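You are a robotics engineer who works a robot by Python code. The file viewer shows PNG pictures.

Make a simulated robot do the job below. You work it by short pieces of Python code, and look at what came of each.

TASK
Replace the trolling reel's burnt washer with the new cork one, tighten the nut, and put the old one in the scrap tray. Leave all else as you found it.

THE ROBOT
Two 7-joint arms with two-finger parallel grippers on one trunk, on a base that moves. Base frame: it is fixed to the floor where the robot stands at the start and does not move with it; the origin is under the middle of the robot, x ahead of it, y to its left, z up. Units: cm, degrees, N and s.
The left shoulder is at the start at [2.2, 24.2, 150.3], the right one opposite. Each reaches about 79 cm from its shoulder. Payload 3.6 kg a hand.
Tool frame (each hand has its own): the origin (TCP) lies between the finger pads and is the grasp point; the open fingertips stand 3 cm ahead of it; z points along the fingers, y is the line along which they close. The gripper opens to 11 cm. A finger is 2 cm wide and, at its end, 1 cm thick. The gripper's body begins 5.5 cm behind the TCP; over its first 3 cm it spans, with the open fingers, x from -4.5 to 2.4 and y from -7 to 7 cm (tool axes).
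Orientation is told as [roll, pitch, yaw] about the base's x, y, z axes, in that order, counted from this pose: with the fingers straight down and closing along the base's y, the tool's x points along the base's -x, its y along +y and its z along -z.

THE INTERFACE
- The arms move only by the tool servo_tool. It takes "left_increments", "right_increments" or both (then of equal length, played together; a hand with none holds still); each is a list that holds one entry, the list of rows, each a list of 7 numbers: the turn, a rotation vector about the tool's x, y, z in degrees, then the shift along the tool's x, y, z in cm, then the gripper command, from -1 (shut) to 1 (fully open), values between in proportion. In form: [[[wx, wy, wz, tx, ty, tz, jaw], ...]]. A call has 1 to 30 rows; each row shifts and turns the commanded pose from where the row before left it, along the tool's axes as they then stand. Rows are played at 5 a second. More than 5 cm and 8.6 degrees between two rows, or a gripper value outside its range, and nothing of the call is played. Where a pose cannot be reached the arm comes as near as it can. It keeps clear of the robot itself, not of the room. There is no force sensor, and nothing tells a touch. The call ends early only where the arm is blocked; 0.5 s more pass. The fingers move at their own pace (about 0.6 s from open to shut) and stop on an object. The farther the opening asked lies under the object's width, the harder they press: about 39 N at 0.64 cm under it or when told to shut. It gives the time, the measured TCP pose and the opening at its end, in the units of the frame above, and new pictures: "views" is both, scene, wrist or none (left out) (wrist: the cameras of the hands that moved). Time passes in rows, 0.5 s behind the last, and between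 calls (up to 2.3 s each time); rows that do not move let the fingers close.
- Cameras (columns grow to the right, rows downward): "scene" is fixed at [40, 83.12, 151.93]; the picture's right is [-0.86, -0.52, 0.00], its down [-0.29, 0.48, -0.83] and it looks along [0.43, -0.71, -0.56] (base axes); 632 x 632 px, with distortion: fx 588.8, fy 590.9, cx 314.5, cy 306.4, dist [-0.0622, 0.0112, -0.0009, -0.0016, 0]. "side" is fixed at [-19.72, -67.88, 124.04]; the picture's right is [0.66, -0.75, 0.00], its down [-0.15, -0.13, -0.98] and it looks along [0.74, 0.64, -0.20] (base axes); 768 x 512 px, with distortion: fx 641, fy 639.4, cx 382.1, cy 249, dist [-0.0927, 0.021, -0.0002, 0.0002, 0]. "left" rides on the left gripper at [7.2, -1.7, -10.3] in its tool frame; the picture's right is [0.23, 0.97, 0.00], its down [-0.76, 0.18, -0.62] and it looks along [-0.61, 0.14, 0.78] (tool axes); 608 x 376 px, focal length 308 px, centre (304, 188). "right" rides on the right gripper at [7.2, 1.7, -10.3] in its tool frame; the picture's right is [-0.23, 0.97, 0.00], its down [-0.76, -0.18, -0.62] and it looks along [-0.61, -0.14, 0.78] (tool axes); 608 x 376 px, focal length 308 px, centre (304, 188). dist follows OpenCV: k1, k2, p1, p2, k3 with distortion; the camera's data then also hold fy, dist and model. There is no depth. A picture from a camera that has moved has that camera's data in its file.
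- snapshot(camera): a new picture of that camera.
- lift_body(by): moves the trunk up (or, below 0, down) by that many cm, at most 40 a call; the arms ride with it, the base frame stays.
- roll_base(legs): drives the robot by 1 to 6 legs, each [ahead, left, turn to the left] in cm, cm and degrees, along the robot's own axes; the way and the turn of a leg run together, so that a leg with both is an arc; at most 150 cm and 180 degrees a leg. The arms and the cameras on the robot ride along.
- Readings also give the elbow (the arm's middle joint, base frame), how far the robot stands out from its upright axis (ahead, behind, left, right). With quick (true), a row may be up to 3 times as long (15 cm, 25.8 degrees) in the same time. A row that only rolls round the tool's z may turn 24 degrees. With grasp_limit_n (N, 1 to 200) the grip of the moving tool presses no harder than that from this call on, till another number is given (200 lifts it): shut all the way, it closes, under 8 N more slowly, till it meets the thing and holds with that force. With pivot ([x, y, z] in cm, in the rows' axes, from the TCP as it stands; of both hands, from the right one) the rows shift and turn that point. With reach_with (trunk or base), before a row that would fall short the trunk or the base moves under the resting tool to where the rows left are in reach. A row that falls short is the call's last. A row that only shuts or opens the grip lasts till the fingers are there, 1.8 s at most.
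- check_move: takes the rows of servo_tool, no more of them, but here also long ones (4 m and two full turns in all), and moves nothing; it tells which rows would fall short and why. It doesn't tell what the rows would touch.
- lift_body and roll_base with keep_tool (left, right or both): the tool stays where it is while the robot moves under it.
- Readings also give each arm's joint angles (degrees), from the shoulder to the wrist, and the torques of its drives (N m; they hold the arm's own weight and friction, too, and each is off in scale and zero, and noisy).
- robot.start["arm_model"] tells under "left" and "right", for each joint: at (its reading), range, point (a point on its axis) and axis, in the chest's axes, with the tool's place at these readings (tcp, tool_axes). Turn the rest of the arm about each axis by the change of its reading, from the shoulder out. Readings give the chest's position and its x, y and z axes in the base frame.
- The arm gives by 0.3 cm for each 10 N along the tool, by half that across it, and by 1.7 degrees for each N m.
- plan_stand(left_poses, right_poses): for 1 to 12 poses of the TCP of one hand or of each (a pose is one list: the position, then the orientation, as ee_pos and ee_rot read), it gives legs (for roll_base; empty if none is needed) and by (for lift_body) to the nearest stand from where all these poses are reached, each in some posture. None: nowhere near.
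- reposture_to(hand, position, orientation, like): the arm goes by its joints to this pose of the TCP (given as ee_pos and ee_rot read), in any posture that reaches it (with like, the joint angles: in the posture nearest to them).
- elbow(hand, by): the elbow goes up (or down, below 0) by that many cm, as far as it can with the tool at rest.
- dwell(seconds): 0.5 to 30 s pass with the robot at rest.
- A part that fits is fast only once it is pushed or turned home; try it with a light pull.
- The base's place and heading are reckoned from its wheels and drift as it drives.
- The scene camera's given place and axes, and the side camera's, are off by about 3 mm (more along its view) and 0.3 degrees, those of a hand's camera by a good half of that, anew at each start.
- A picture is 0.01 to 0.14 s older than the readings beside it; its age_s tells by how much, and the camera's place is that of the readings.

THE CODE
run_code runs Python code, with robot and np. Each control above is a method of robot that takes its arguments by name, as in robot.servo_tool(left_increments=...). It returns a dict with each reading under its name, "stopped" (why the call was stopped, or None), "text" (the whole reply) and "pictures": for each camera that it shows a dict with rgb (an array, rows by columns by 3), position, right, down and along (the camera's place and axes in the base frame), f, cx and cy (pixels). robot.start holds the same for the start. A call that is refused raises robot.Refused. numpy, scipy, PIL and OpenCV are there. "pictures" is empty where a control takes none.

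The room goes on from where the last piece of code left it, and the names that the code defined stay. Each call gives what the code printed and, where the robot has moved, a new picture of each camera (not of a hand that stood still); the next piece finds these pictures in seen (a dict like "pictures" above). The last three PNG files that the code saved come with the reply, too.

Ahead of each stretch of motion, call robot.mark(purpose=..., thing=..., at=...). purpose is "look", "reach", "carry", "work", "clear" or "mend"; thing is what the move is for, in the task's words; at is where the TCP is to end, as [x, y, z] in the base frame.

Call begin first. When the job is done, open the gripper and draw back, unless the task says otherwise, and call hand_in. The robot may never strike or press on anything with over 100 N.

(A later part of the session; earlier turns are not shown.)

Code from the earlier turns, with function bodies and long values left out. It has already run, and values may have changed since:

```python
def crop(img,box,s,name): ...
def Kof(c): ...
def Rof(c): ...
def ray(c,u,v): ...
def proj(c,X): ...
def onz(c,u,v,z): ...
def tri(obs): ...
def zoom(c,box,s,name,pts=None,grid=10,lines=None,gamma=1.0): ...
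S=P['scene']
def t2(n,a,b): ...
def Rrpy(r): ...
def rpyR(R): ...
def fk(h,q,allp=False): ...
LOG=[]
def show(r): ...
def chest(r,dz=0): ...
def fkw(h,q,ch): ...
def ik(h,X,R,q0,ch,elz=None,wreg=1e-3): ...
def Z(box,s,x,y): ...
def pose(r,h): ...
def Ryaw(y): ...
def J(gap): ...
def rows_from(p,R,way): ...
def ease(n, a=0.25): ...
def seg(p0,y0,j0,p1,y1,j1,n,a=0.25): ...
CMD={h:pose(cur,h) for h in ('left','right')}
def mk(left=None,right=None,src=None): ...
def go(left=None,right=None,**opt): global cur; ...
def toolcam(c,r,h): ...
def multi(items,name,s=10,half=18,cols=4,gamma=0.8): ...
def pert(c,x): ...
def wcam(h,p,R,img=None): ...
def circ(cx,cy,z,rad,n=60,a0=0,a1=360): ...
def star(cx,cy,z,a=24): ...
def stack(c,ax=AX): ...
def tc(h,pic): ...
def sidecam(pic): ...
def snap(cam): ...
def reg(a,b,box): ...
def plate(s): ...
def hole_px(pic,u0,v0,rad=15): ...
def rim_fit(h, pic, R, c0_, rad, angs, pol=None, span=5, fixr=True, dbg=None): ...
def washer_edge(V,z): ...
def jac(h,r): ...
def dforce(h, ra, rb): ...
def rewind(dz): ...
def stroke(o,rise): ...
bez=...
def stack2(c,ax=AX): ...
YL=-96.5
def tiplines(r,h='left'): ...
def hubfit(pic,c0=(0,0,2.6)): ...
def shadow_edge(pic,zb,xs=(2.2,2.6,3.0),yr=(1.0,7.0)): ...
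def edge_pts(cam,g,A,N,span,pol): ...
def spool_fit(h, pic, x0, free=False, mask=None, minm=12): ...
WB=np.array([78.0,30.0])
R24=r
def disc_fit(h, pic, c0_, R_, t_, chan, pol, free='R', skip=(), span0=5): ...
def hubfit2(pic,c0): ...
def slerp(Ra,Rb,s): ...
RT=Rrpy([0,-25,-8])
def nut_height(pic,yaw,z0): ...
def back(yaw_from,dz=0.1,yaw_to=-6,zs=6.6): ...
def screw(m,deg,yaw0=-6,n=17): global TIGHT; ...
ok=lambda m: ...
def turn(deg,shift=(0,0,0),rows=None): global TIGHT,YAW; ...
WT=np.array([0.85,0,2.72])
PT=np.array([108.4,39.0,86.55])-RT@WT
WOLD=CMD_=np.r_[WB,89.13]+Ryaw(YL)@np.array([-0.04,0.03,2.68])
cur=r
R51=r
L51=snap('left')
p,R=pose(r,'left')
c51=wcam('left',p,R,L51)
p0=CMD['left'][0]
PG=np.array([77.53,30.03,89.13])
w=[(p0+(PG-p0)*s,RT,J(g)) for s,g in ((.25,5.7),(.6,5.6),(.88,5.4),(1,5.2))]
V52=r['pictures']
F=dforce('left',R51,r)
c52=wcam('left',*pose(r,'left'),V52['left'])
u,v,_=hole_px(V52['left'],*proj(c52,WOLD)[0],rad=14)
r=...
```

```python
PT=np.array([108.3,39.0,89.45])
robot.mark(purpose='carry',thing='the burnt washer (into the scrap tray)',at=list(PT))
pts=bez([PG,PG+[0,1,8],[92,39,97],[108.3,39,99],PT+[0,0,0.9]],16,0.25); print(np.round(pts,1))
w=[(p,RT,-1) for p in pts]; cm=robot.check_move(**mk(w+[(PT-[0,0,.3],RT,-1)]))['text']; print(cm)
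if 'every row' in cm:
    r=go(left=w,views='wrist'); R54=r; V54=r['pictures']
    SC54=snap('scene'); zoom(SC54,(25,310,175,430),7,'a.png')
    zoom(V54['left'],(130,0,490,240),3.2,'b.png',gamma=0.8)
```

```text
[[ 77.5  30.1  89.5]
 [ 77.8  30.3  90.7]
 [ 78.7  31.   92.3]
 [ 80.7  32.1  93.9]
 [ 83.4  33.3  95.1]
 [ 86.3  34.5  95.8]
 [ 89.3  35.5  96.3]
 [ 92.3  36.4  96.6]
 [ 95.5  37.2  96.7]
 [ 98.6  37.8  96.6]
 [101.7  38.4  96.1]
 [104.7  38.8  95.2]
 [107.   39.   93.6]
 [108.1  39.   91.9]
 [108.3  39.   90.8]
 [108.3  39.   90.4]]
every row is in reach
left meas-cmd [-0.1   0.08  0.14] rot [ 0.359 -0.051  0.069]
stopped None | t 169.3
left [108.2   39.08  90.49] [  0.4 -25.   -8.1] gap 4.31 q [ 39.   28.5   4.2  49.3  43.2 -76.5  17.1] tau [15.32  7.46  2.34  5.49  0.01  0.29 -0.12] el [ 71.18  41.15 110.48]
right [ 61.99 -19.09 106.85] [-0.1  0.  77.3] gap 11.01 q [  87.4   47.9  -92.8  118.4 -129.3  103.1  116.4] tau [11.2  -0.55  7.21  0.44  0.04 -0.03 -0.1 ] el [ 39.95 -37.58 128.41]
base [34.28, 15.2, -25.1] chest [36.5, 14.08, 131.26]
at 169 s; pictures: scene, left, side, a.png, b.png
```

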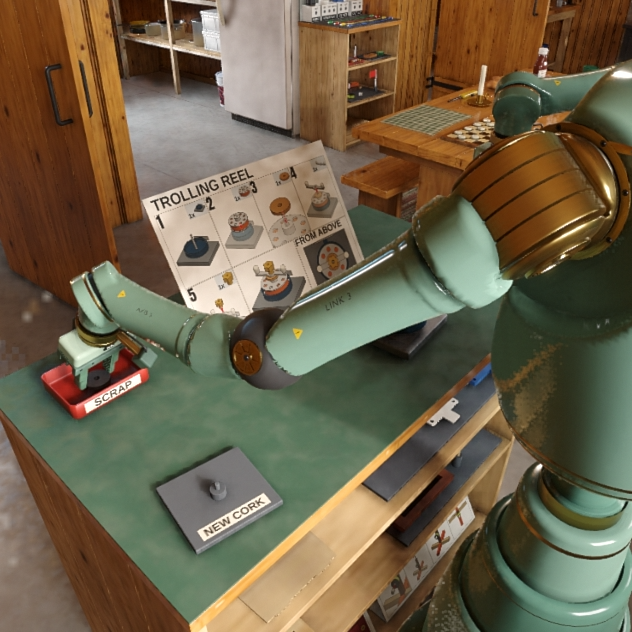

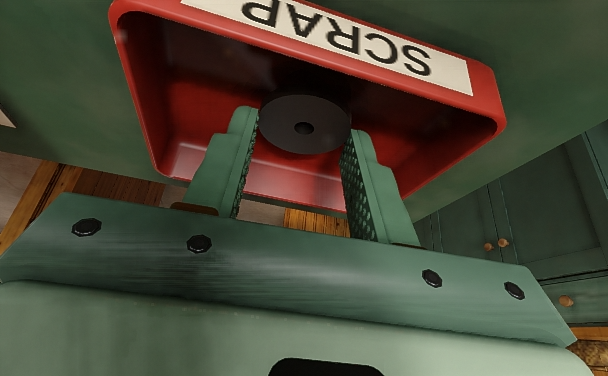

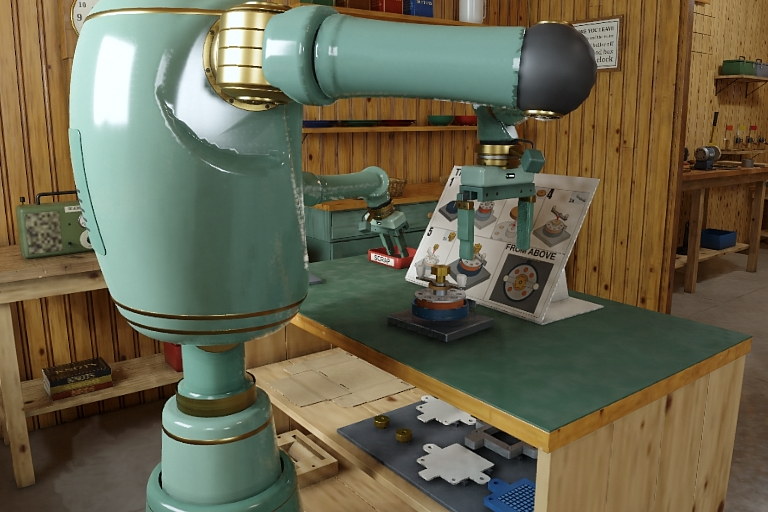

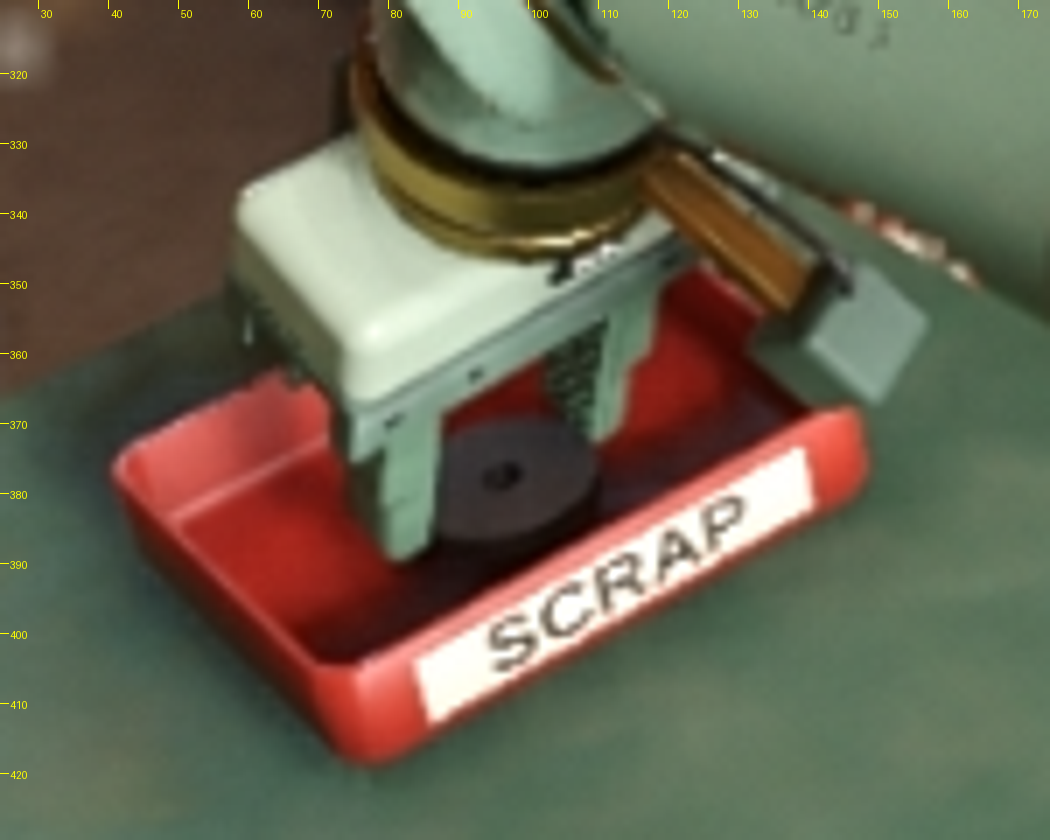

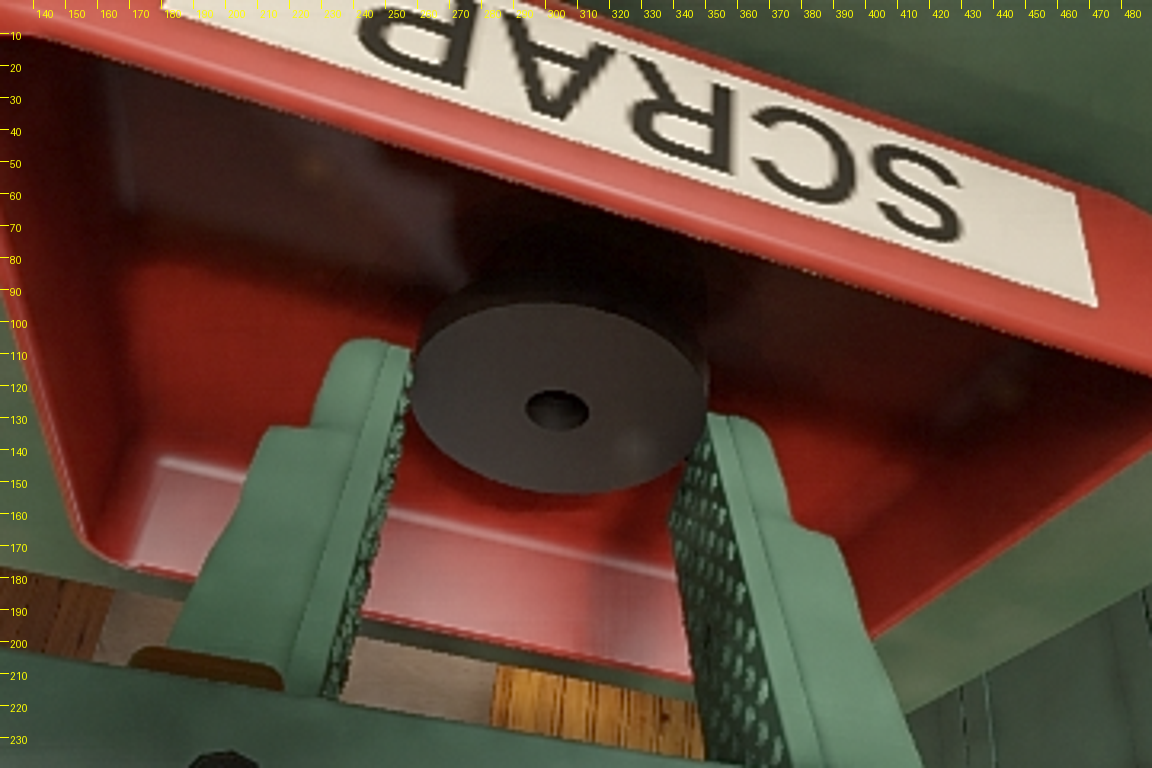

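```python
r=go(left=[(np.r_[PT[:2],z],RT,-1) for z in (89.9,89.55,89.38)],views='wrist'); R55=r; V55=r['pictures']; F=dforce('left',R54,r); print('F',F)
if F[2]>-1.5:
    r=go(left=[(np.r_[PT[:2],89.2],RT,-1)],views='wrist'); R55=r; V55=r['pictures']; F=dforce('left',R54,r); print('F',F)
robot.mark(purpose='clear',thing='the burnt washer in the scrap tray',at=[84,41,104])
p0=CMD['left'][0]
w=[(p0+[0,0,.08],RT,J(4.9)),(p0+[0,0,.15],RT,J(5.6)),(p0+[0,0,.6],RT,J(5.8))]
r=go(left=w,views='wrist'); R56=r; V56=r['pictures']
zoom(V56['left'],(130,0,490,240),3.2,'a.png',gamma=0.7)
p0=CMD['left'][0]
pts=bez([p0,p0+[-1,0,9],[98,40.5,102],[84,41,104]],13,0.25); print(np.round(pts,1))
w=[(p,RT,J(float(np.interp(p[2],[93,100],[5.8,11])))) for p in pts]; cm=robot.check_move(**mk(w))['text']; print(cm)
if 'every row' in cm:
    r=go(left=w,views='wrist'); R57=r
    SCf=snap('scene'); zoom(SCf,(25,320,175,430),7,'b.png')
    SDf=snap('side'); zoom(sidecam(SDf),(380,245,500,345),9,'c.png')
    for nm,box in (('tray',(60,392,150,425)),('cork stand',(185,505,290,560)),('card',(140,190,230,300))): print(nm,reg(S,SCf,box))
    plate(SDf)
```

```text
left meas-cmd [0.   0.05 0.25] rot [ 0.331 -0.249  0.07 ]
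stopped None | t 170.2
left [108.3   39.05  89.63] [  0.4 -25.2  -8.1] gap 4.31 q [ 40.   28.3   3.5  46.1  42.5 -73.6  15.4] tau [14.5   5.36  1.44  4.61 -0.07  0.23 -0.06] el [ 71.66  40.69 110.66]
right [ 61.94 -19.09 106.86] [-0.2  0.  77.3] gap 11.01 q [  87.4   47.9  -92.8  118.4 -129.3  103.1  116.4] tau [10.97 -0.34  7.22  0.32  0.03 -0.11 -0.11] el [ 39.95 -37.58 128.41]
base [34.28, 15.2, -25.1] chest [36.43, 14.07, 131.27]
F [ 1.486 -0.731 -3.946]
left meas-cmd [-0.06  0.01 -0.11] rot [ 0.359 -0.051 -0.031]
stopped None | t 171.8
left [108.24  39.01  89.87] [  0.4 -25.   -8.2] gap 5.8 q [ 39.7  28.4   3.8  47.4  42.8 -74.9  16. ] tau [16.15  6.21  1.73  5.8  -0.08  0.24 -0.07] el [ 71.7   40.85 110.51]
right [ 62.   -19.09 106.84] [-0.1  0.  77.3] gap 11.01 q [  87.4   47.9  -92.8  118.4 -129.3  103.1  116.4] tau [11.35 -0.67  7.1   0.48  0.07 -0.02 -0.13] el [ 39.95 -37.58 128.41]
base [34.28, 15.2, -25.1] chest [36.51, 14.08, 131.26]
[[108.2  39.   90.5]
 [107.9  39.   91.9]
 [107.1  39.1  94.1]
 [105.3  39.3  96.6]
 [102.9  39.6  98.5]
 [100.2  39.9 100. ]
 [ 97.3  40.2 101.2]
 [ 94.3  40.4 102. ]
 [ 91.3  40.6 102.7]
 [ 88.2  40.8 103.3]
 [ 85.9  40.9 103.7]
 [ 84.5  41.  103.9]
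 [ 84.   41.  104. ]]
every row is in reach
left meas-cmd [ 0.11 -0.08  0.12] rot [ 0.241 -0.236  0.127]
stopped None | t 174.9
left [ 84.11  40.92 104.12] [  0.3 -25.2  -8. ] gap 11.0 q [  -2.7   25.5   29.4  131.6   82.6 -139.1   63.5] tau [ 5.93  6.41  2.63  4.27 -0.11  0.03 -0.02] el [ 54.17  48.39 103.3 ]
right [ 61.98 -19.1  106.83] [-0.1  0.  77.3] gap 11.01 q [  87.4   47.9  -92.8  118.4 -129.3  103.1  116.4] tau [11.75 -0.82  6.68  0.45  0.09 -0.04 -0.13] el [ 39.95 -37.58 128.41]
base [34.28, 15.2, -25.1] chest [36.5, 14.07, 131.24]
tray (array([ 0.326, -0.418], dtype=float32), 0.943)
cork stand (array([-0.016, -0.014], dtype=float32), 0.997)
card (array([-0.33 , -0.575], dtype=float32), 0.693)
Traceback (most recent call last):
  File "code59", line 18, in <module>
    plate(SDf)
    ~~~~~^^^^^
  File "code19", line 7, in plate
    def plate(s): print('plate shift px',reg(D,s,(382,308,410,330)),reg(D,s,(430,324,462,346)),reg(D,s,(475,310,498,332)),'card',reg(D,s,(500,250,560,305)))
                                         ~~~^^^^^^^^^^^^^^^^^^^^^^^
  File "code19", line 6, in reg
    cc,W=cv2.findTransformECC(A,B,W,cv2.MOTION_TRANSLATION,(3,100,1e-6),None,3); return W[:,2],round(cc,3)
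         ~~~~~~~~~~~~~~~~~~~~^^^^^^^^^^^^^^^^^^^^^^^^^^^^^^^^^^^^^^^^^^^^^^^^^^
cv2.error: OpenCV(4.12.0) /io/opencv/modules/video/src/ecc.cpp:589: error: (-7:Iterations do not converge) The algorithm stopped before its convergence. The correlation is going to be minimized. Images may be uncorrelated or non-overlapped in function 'findTransformECC'
at 175 s; pictures: scene, left, side, a.png, b.png, c.png
```

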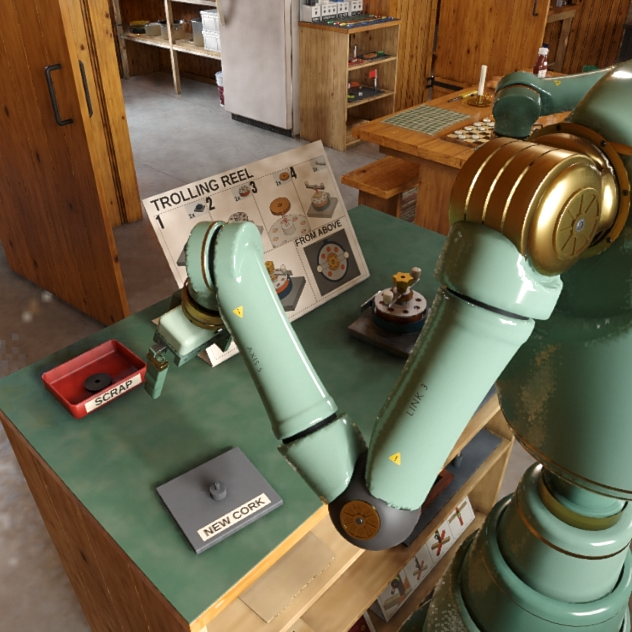

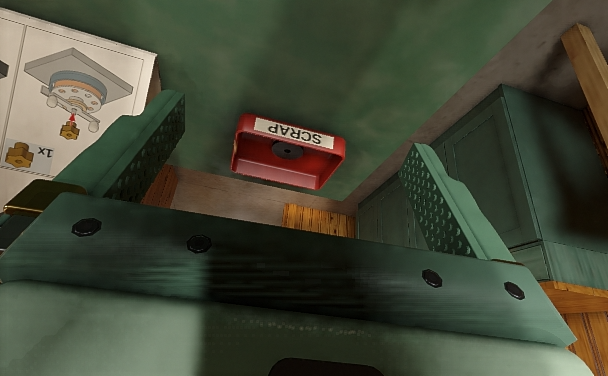

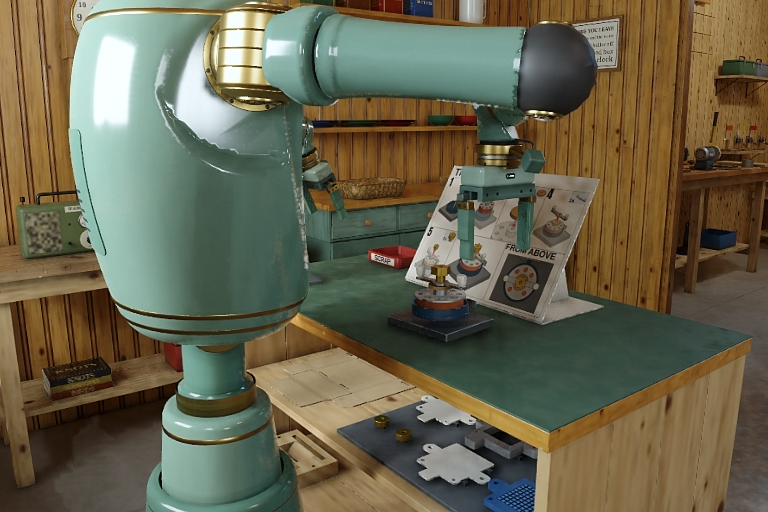

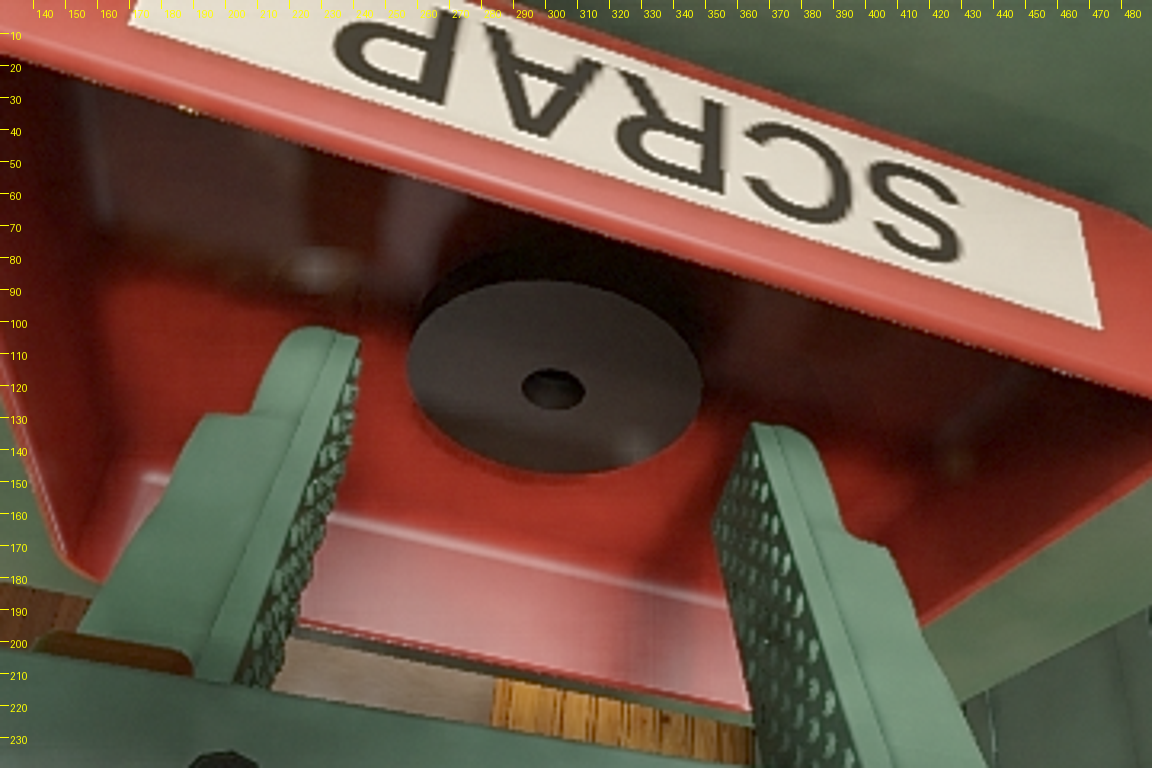

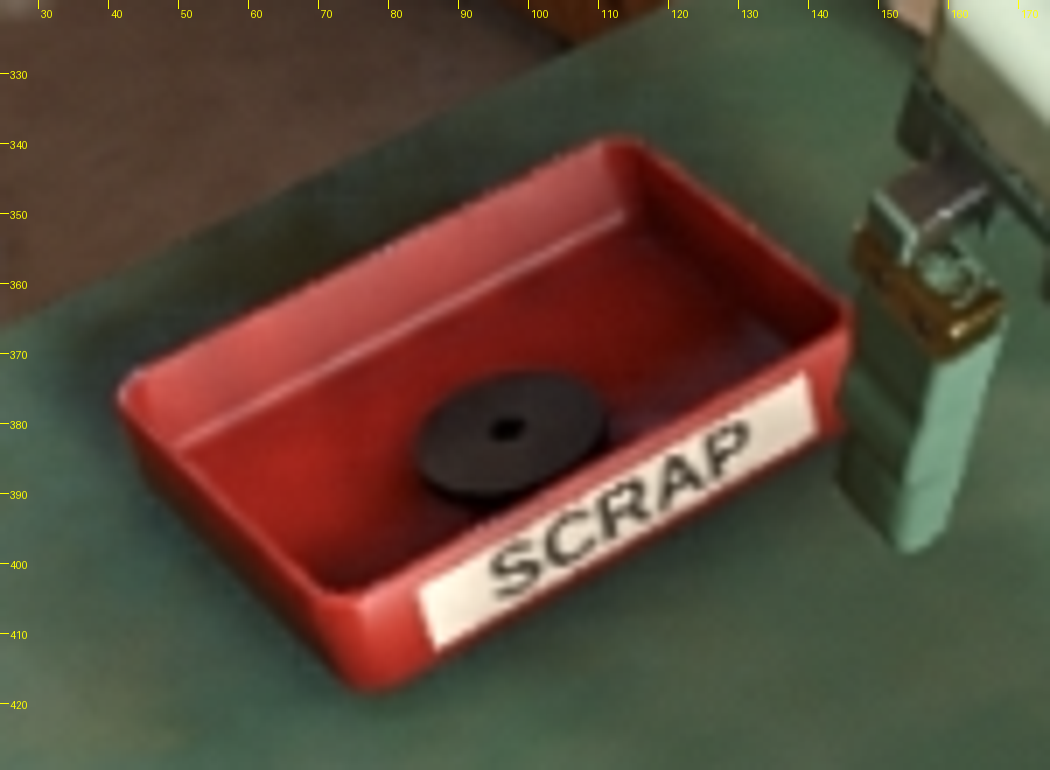

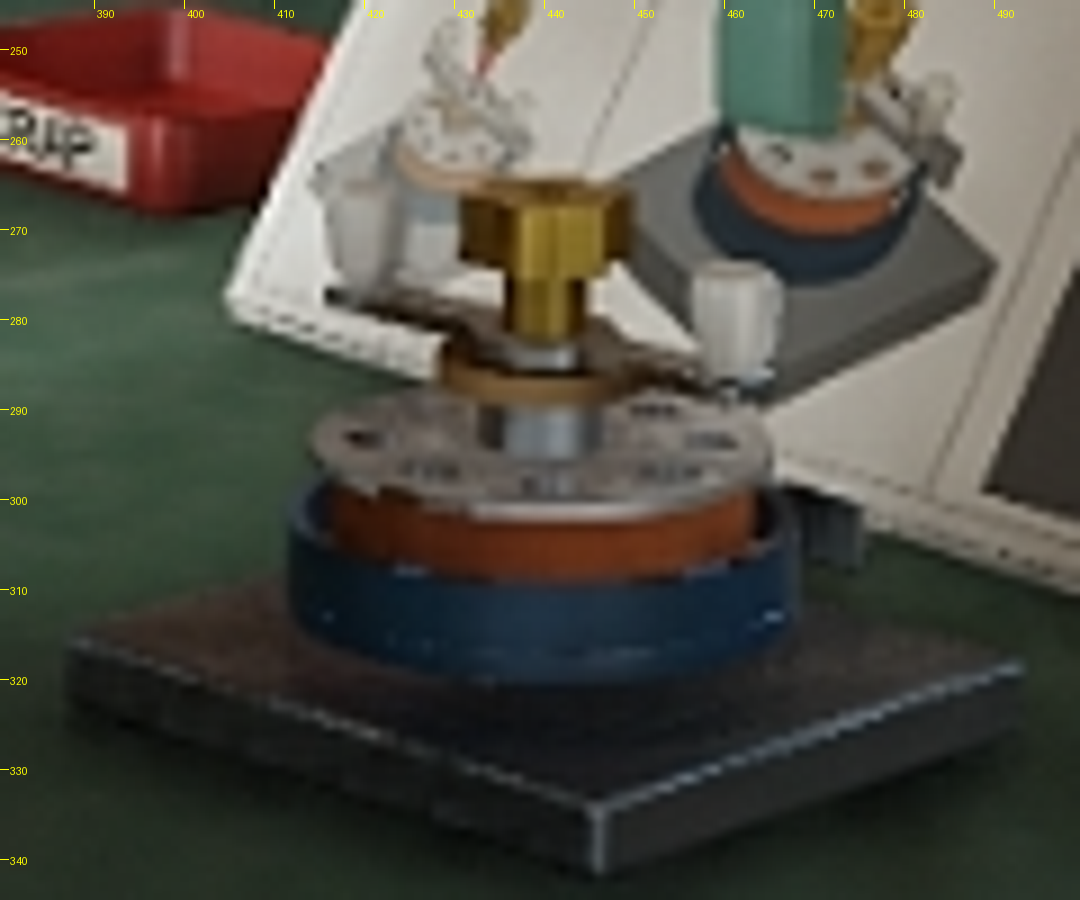

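Request:
hand_in()

```text
Handed in.
```

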